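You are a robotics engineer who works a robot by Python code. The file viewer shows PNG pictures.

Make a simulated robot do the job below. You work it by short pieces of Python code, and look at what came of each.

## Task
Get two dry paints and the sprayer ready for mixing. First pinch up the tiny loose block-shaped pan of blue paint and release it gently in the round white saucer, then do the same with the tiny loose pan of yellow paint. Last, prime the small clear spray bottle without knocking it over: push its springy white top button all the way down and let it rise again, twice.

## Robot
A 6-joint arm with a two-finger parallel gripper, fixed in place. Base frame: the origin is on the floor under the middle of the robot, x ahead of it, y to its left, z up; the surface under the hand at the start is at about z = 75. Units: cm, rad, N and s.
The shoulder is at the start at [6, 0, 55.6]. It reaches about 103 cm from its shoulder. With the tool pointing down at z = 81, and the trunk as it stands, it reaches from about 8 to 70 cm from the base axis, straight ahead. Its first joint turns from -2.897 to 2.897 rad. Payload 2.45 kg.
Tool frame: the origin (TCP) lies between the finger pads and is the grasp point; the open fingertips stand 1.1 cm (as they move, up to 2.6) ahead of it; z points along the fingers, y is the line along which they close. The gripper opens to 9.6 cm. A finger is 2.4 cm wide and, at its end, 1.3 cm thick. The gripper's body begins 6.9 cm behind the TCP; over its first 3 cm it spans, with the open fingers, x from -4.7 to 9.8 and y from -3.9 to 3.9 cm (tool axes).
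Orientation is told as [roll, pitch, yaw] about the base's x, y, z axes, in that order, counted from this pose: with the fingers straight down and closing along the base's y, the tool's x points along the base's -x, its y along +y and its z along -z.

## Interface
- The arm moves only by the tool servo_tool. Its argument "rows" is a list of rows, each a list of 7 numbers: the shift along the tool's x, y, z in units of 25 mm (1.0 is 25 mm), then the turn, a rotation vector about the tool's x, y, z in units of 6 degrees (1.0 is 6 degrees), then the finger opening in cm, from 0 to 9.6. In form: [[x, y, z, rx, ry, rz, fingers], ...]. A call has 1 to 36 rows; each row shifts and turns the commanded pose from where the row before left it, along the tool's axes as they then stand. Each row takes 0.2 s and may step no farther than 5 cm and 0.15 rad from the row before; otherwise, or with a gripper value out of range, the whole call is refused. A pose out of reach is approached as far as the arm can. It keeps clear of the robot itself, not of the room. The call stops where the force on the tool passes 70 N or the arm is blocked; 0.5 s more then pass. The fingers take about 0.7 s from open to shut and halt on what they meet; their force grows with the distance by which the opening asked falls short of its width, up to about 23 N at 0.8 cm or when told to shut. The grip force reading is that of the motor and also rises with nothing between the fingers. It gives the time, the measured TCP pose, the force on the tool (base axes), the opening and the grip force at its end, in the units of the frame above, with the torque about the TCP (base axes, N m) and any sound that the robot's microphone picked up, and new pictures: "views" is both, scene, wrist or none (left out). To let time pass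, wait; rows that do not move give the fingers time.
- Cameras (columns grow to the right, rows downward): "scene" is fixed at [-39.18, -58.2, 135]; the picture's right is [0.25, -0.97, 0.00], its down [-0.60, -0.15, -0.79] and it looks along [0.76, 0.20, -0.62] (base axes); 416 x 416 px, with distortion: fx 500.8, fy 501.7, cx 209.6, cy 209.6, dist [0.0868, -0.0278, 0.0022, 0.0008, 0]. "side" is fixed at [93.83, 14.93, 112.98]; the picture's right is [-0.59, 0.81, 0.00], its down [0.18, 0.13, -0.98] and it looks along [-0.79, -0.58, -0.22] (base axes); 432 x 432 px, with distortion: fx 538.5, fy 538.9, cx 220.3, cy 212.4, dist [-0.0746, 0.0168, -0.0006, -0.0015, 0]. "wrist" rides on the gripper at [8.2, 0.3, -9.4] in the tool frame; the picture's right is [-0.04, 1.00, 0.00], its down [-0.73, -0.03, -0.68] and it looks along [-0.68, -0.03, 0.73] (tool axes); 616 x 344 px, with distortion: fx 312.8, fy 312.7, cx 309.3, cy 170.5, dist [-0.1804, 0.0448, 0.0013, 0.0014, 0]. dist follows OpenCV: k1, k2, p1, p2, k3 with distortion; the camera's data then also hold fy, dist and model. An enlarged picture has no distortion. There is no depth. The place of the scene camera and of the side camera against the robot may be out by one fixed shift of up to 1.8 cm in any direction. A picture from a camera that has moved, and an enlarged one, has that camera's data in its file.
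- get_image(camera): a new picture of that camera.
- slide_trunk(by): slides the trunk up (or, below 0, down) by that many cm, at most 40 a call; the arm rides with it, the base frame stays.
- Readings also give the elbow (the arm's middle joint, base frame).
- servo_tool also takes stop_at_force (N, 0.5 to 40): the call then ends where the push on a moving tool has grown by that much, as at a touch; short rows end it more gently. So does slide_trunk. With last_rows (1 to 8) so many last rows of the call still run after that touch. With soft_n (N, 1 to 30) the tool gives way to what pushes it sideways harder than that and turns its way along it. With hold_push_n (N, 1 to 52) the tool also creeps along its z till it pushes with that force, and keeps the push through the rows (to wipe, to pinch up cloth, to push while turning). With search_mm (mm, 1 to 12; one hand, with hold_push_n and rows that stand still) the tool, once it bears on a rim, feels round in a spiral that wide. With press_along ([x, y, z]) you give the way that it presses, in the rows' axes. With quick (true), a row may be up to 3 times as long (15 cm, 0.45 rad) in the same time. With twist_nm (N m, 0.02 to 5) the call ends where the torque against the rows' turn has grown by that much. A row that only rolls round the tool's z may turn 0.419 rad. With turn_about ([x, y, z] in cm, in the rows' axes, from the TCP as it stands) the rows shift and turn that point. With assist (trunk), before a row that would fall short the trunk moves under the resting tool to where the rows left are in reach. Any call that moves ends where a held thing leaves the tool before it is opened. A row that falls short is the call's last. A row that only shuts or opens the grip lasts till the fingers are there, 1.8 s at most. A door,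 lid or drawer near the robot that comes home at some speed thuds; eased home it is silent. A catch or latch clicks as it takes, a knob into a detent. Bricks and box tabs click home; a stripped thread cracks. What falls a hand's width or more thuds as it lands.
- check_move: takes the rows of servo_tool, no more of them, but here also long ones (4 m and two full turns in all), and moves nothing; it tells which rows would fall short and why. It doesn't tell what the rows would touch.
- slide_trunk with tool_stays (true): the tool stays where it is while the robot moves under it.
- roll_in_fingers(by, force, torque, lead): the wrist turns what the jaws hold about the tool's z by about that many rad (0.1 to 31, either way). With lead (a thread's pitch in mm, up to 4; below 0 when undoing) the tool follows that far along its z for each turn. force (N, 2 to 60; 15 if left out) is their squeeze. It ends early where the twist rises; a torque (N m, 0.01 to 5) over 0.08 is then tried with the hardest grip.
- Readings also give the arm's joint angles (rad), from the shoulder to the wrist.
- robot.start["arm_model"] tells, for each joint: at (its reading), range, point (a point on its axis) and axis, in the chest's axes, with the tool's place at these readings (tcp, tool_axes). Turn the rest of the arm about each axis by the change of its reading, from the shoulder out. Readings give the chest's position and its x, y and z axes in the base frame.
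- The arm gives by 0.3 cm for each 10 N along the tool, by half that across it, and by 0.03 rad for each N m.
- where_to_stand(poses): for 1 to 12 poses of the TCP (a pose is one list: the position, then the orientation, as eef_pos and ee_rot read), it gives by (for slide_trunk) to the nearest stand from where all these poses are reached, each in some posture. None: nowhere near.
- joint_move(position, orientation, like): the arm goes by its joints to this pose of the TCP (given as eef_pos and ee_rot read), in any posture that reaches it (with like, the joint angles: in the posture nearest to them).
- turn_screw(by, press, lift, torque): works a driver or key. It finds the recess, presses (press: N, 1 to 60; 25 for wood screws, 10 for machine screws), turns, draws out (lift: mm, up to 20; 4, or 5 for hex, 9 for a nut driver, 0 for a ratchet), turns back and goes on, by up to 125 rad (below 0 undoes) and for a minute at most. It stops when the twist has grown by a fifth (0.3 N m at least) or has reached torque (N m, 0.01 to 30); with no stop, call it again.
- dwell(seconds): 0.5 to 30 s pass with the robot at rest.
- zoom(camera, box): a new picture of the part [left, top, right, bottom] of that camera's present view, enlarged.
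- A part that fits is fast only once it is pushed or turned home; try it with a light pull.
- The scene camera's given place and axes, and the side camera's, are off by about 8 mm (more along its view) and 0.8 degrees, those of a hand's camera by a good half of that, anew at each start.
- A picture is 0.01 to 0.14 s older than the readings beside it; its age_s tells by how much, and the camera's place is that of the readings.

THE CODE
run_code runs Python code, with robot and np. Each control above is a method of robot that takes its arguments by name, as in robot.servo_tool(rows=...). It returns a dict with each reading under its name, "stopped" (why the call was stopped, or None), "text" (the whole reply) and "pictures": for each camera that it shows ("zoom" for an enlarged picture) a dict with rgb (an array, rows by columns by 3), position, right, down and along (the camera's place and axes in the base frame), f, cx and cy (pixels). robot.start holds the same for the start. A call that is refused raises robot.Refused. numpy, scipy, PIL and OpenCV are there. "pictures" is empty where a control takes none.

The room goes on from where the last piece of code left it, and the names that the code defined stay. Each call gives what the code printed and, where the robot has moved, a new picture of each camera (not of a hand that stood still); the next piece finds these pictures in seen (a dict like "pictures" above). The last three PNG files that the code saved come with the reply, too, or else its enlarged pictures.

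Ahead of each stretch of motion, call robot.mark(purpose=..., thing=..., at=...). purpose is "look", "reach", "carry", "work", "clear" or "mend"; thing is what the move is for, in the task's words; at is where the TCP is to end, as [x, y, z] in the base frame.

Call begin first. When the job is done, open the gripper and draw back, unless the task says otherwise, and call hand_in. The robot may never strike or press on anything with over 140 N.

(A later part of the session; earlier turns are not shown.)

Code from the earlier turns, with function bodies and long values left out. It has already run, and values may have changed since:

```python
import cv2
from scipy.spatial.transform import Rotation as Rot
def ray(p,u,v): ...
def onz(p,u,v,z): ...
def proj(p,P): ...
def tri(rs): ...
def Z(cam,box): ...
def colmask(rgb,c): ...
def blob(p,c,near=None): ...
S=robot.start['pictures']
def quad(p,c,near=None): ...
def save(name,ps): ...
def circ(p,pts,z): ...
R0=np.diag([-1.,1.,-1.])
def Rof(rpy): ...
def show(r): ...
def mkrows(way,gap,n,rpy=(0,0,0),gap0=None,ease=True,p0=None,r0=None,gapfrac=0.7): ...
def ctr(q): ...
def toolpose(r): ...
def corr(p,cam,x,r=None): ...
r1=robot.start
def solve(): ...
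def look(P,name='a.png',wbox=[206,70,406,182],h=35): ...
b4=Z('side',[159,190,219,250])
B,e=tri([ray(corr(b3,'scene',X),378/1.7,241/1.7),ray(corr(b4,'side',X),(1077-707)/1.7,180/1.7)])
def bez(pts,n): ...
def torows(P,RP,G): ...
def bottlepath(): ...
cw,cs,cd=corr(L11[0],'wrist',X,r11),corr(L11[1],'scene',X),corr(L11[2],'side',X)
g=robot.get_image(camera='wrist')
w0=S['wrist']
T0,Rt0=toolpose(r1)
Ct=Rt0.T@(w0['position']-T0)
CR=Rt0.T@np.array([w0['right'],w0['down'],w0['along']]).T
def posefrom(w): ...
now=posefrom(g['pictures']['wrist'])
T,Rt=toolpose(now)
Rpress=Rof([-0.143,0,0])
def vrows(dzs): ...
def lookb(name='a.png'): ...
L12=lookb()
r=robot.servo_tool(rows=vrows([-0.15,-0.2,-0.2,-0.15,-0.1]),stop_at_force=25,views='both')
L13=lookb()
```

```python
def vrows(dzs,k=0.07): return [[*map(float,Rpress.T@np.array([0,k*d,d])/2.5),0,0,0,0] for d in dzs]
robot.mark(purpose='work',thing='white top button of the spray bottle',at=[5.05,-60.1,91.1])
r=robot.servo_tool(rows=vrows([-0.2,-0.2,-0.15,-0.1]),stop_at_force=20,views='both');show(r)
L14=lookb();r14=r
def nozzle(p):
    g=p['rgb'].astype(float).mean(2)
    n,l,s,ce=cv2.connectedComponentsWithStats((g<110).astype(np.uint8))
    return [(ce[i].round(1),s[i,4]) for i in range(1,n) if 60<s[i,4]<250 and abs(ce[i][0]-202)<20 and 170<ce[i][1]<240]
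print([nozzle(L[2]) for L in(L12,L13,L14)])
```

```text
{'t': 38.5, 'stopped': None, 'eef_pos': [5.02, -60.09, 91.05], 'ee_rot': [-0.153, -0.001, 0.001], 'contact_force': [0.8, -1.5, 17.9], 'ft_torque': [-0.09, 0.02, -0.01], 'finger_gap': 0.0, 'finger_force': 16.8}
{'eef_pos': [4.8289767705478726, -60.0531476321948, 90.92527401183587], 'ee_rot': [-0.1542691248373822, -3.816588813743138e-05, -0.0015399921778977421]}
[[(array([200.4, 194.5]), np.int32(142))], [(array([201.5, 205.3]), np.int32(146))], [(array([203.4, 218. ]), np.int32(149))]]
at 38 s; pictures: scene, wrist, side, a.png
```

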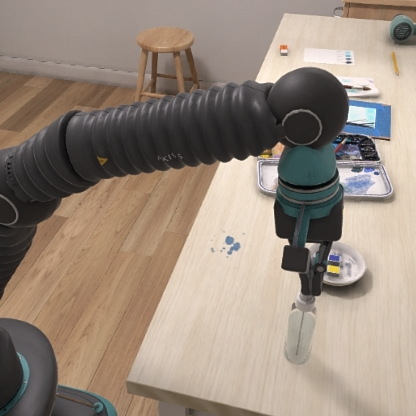

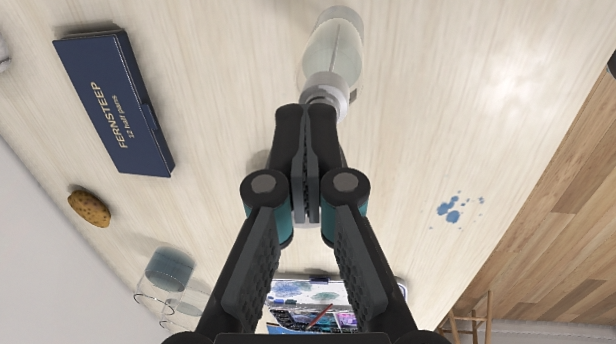

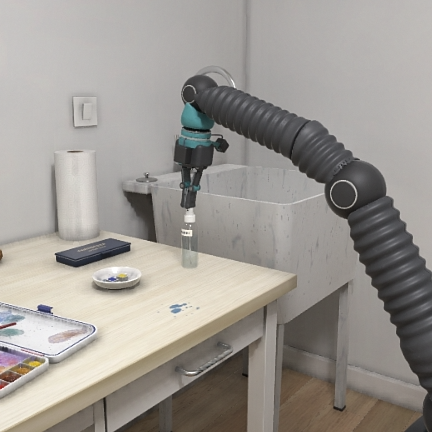

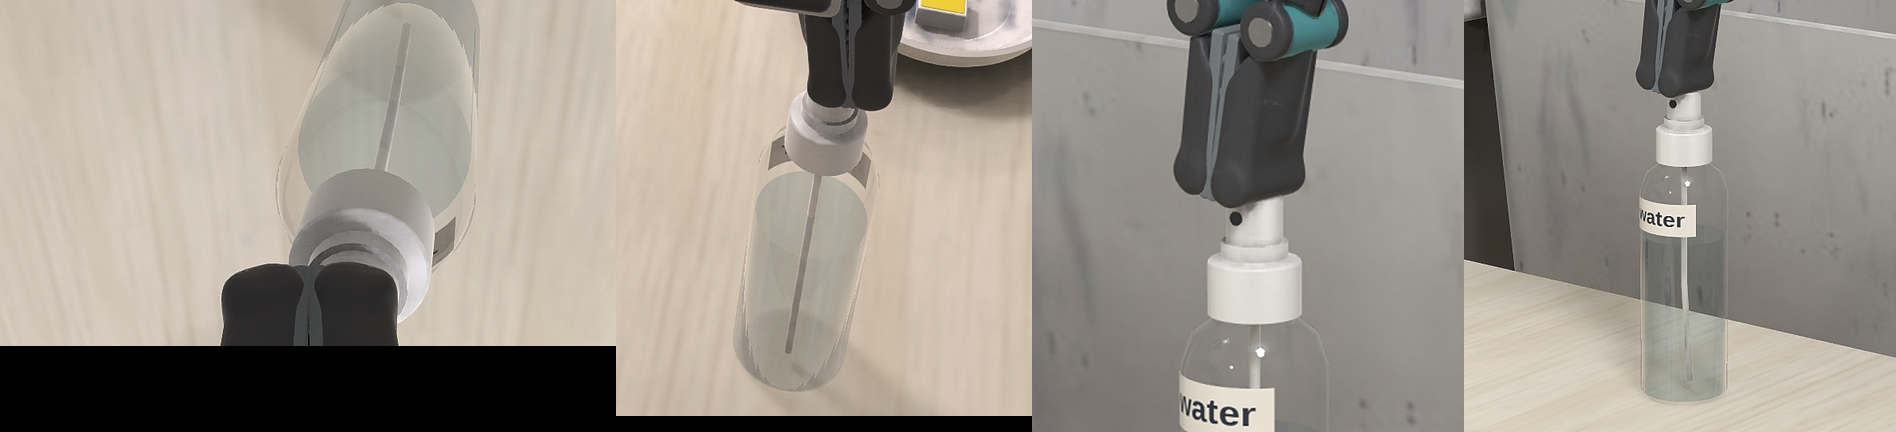

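```python
robot.mark(purpose='work',thing='white top button of the spray bottle',at=[5.05,-60.1,90.9])
r=robot.servo_tool(rows=vrows([-0.15,-0.15,-0.1],k=0.3),stop_at_force=18,views='both');show(r)
L15=lookb();r15=r
print([nozzle(L[2]) for L in(L12,L13,L14,L15)])
```

```text
{'t': 39.4, 'stopped': None, 'eef_pos': [5.01, -60.13, 91.02], 'ee_rot': [-0.154, 0.001, 0.001], 'contact_force': [0.1, -1.3, 23.9], 'ft_torque': [-0.03, -0.05, -0.02], 'finger_gap': 0.0, 'finger_force': 17.2}
{'eef_pos': [4.919585611315224, -60.165724293196774, 91.14606145351465], 'ee_rot': [-0.15619359330753957, -0.002154245723304804, -0.0009062137137153675]}
[[(array([200.4, 194.5]), np.int32(142))], [(array([201.5, 205.3]), np.int32(146))], [(array([203.4, 218. ]), np.int32(149))], [(array([201.4, 218.4]), np.int32(146))]]
at 39 s; pictures: scene, wrist, side, a.png
```

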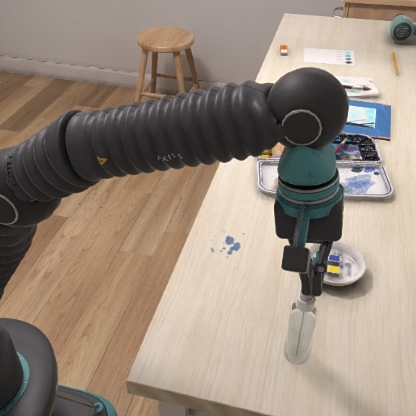

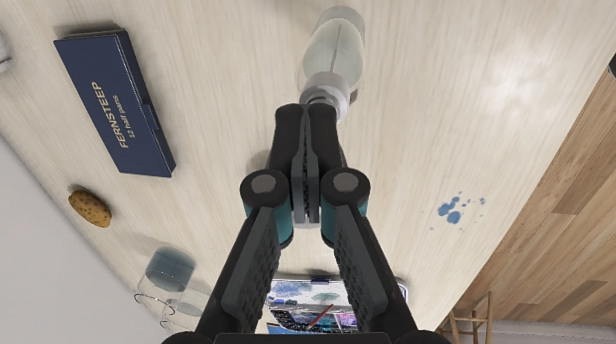

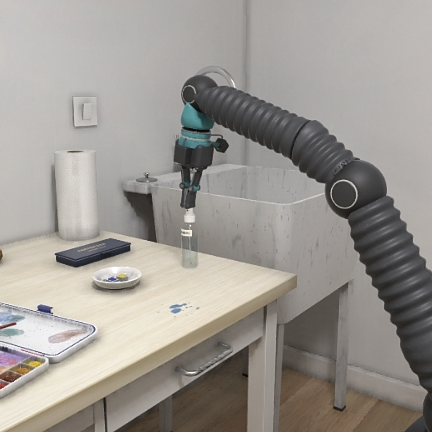

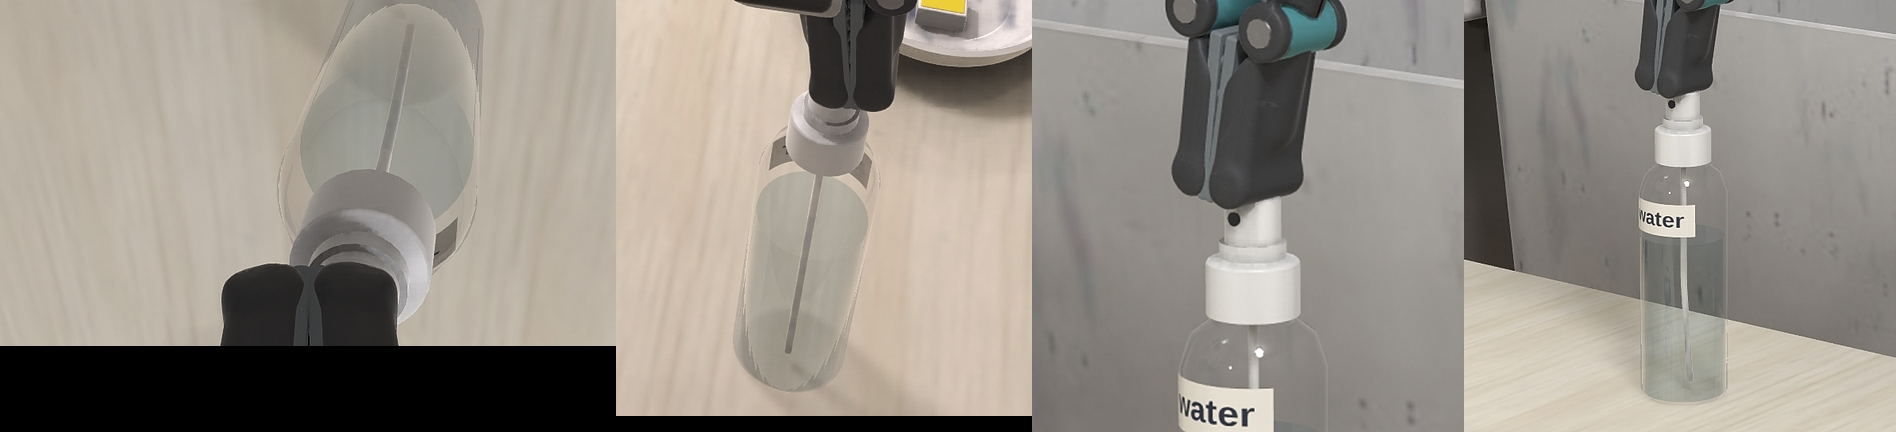

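```python
robot.mark(purpose='work',thing='white top button of the spray bottle',at=[5.02,-60.15,92.25])
r=robot.servo_tool(rows=vrows([0.25,0.4,0.4,0.4,0.4],k=0.1)+vrows([0.3,0.15],k=0),views='both');show(r)
L16=lookb();r16=r
print([nozzle(L[2]) for L in(L12,L15,L16)], proj(L16[2],sum(np.array(ray(b4,(1050.5-707)/1.7-0.2,214.5/1.7-0.2))*[[1],[118]])))
```

```text
{'t': 41.1, 'stopped': None, 'eef_pos': [5.06, -60.08, 92.26], 'ee_rot': [-0.145, 0.001, 0.0], 'contact_force': [-0.3, 0.2, -1.1], 'ft_torque': [-0.01, 0.01, 0.0], 'finger_gap': 0.0, 'finger_force': 17.2}
{'eef_pos': [4.87637212760986, -60.18849158862435, 92.21442774802868], 'ee_rot': [-0.14501740356192278, 0.0004798882980778796, -0.0003820364085114075]}
[[(array([200.4, 194.5]), np.int32(142))], [(array([201.4, 218.4]), np.int32(146))], [(array([199.6, 194.8]), np.int32(135))]] [198.79604146 194.30810338]
at 41 s; pictures: scene, wrist, side, a.png
```

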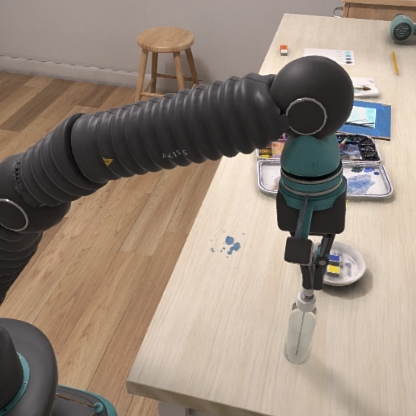

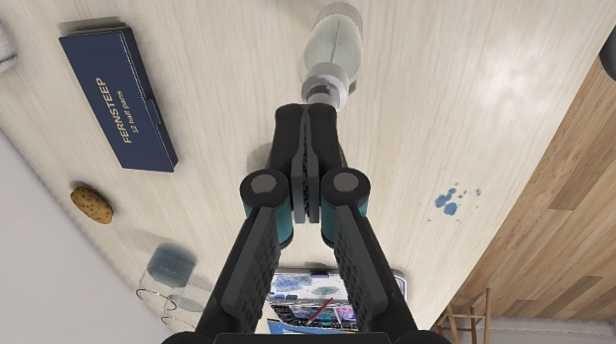

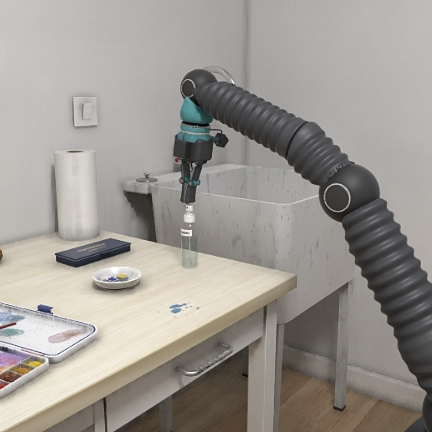

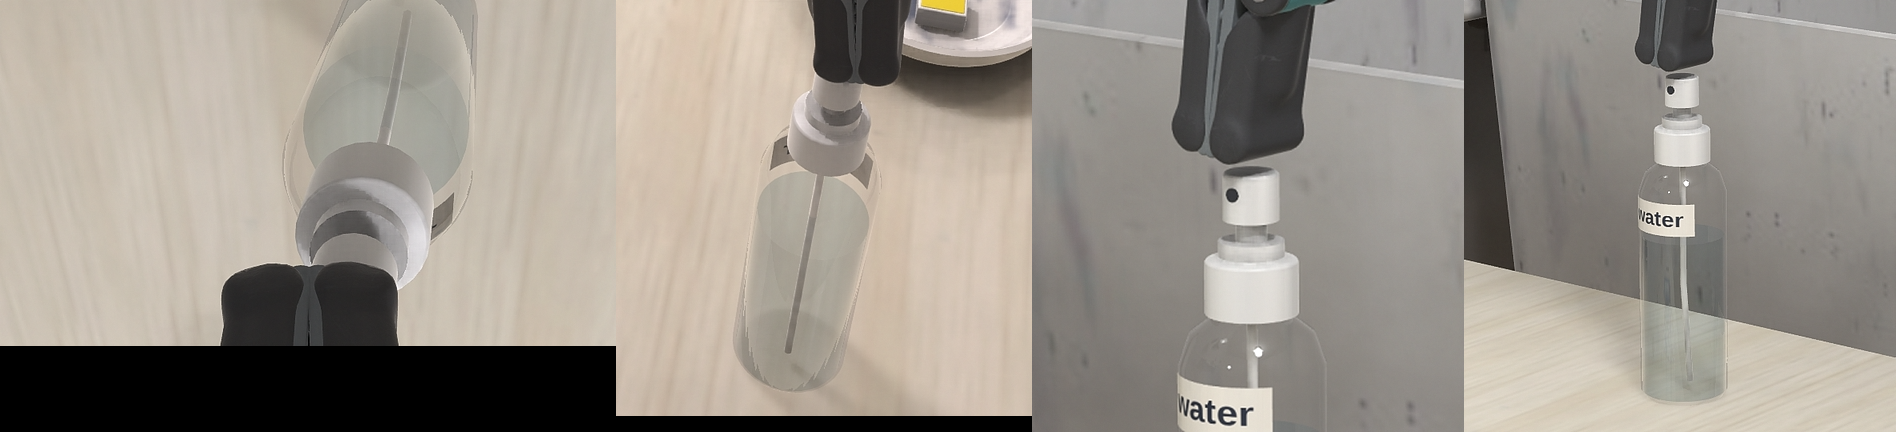

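```python
robot.mark(purpose='work',thing='white top button of the spray bottle',at=[5.02,-60.15,91.0])
r=robot.servo_tool(rows=vrows([-0.15,-0.3],k=0)+vrows([-0.35,-0.35,-0.35,-0.35,-0.3,-0.15],k=0.11),stop_at_force=35,views='both');show(r)
L17=lookb();r17=r
print([nozzle(L[2]) for L in(L15,L16,L17)])
```

```text
{'t': 42.9, 'stopped': None, 'eef_pos': [4.91, -60.02, 91.06], 'ee_rot': [-0.153, 0.0, 0.001], 'contact_force': [0.6, -2.5, 24.5], 'ft_torque': [-0.02, 0.01, 0.02], 'finger_gap': 0.0, 'finger_force': 16.9}
{'eef_pos': [4.770248730695812, -60.09684999823606, 91.03513168692594], 'ee_rot': [-0.15528951675698283, 0.0002109250677830854, 0.0003897551143474537]}
[[(array([201.4, 218.4]), np.int32(146))], [(array([199.6, 194.8]), np.int32(135))], [(array([203.5, 218.3]), np.int32(148))]]
at 43 s; pictures: scene, wrist, side, a.png
```

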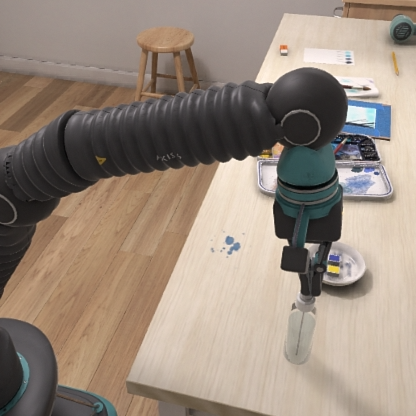

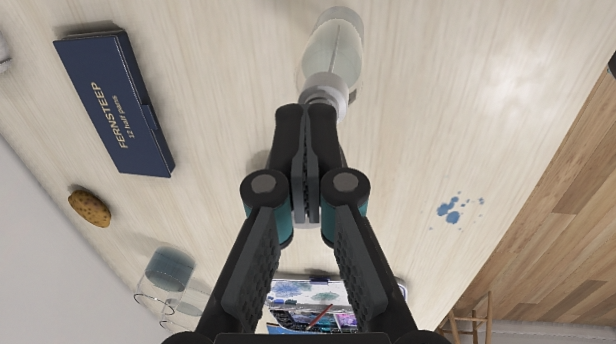

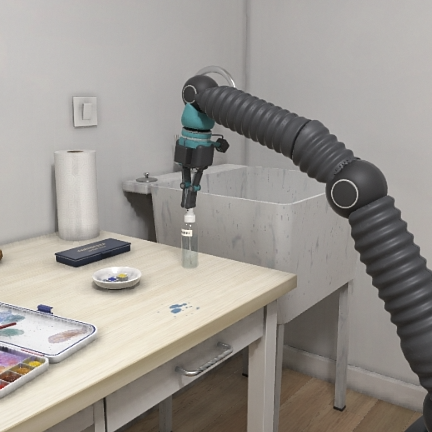

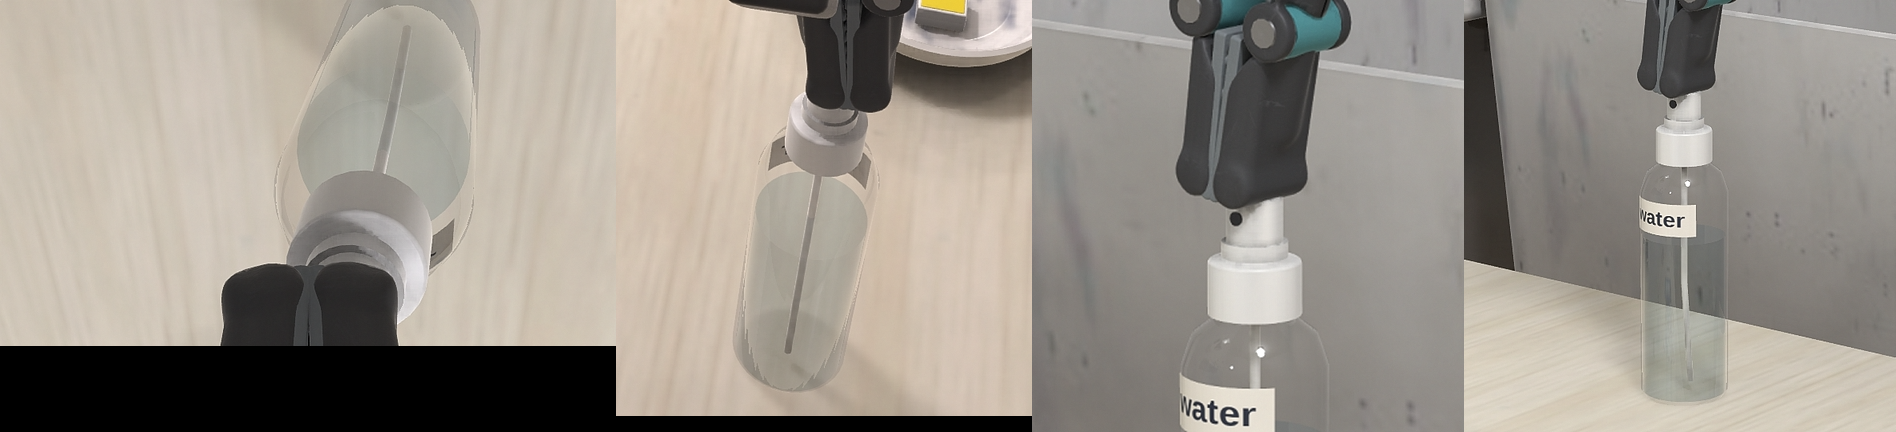

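```python
up=vrows([0.25,0.4,0.4,0.4,0.4],k=0.1)+vrows([0.45],k=0)
p0=np.array([5.0,-60.1,92.25]);end=[7,-48,98]
back=mkrows([p0+[0,0,2.5],[5.5,-56,96.5],end],0,10,rpy=(0,0,0),p0=p0,r0=[-0.143,0,0])
for i,row in enumerate(back): row[6]=0 if i<4 else 9.6
c=robot.check_move(rows=up+back)['text'];print(c)
if 'every' in c:
    robot.mark(purpose='clear',thing='spray bottle',at=end)
    r=robot.servo_tool(rows=up+back,views='both');show(r)
o=[Z('scene',[270,230,390,370]),Z('side',[164,185,214,235]),Z('side',[82,190,212,310])];save('a.png',o)
print(nozzle(o[1]))
```

```text
every row is in reach
{'t': 46.5, 'stopped': None, 'eef_pos': [6.91, -47.92, 97.94], 'ee_rot': [-0.007, 0.002, 0.004], 'contact_force': [-0.7, 0.0, 0.8], 'ft_torque': [-0.01, 0.02, 0.0], 'finger_gap': 9.57, 'finger_force': 0.1}
[(array([199.9, 195. ]), np.int32(132))]
at 47 s; pictures: scene, wrist, side, a.png
```

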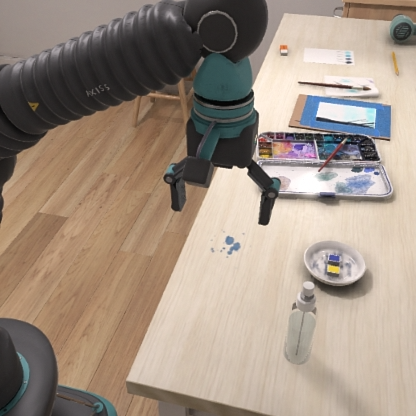

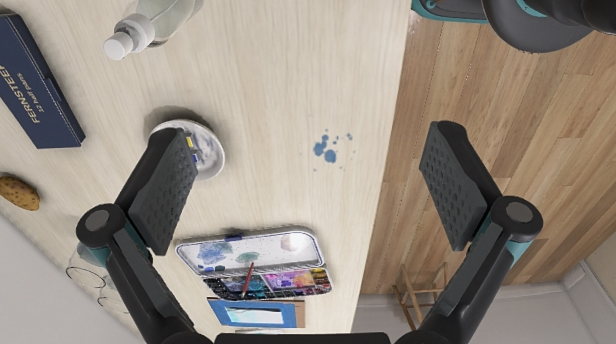

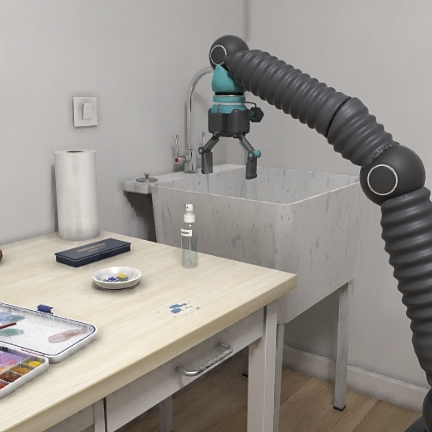

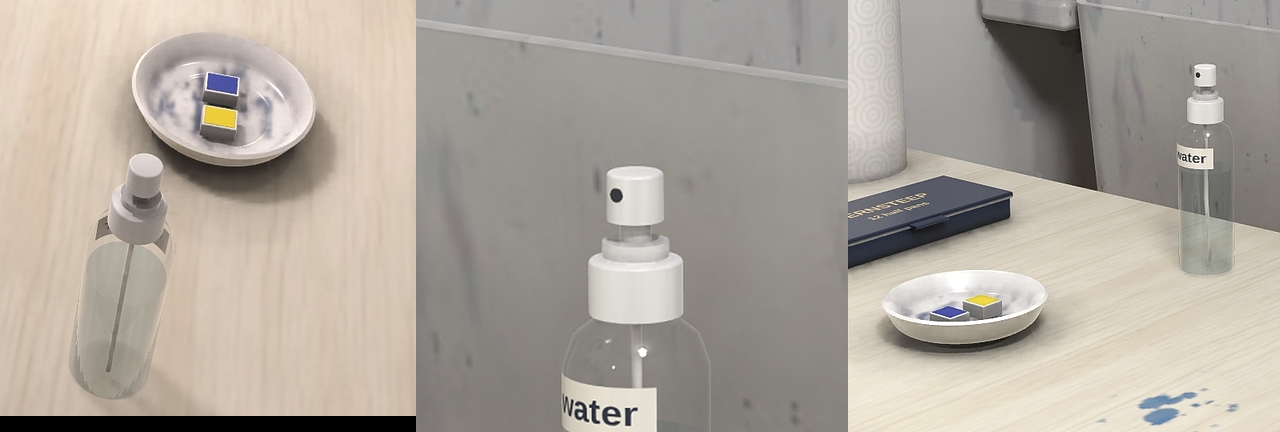

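Request:
hand_in()

```text
Handed in.
```

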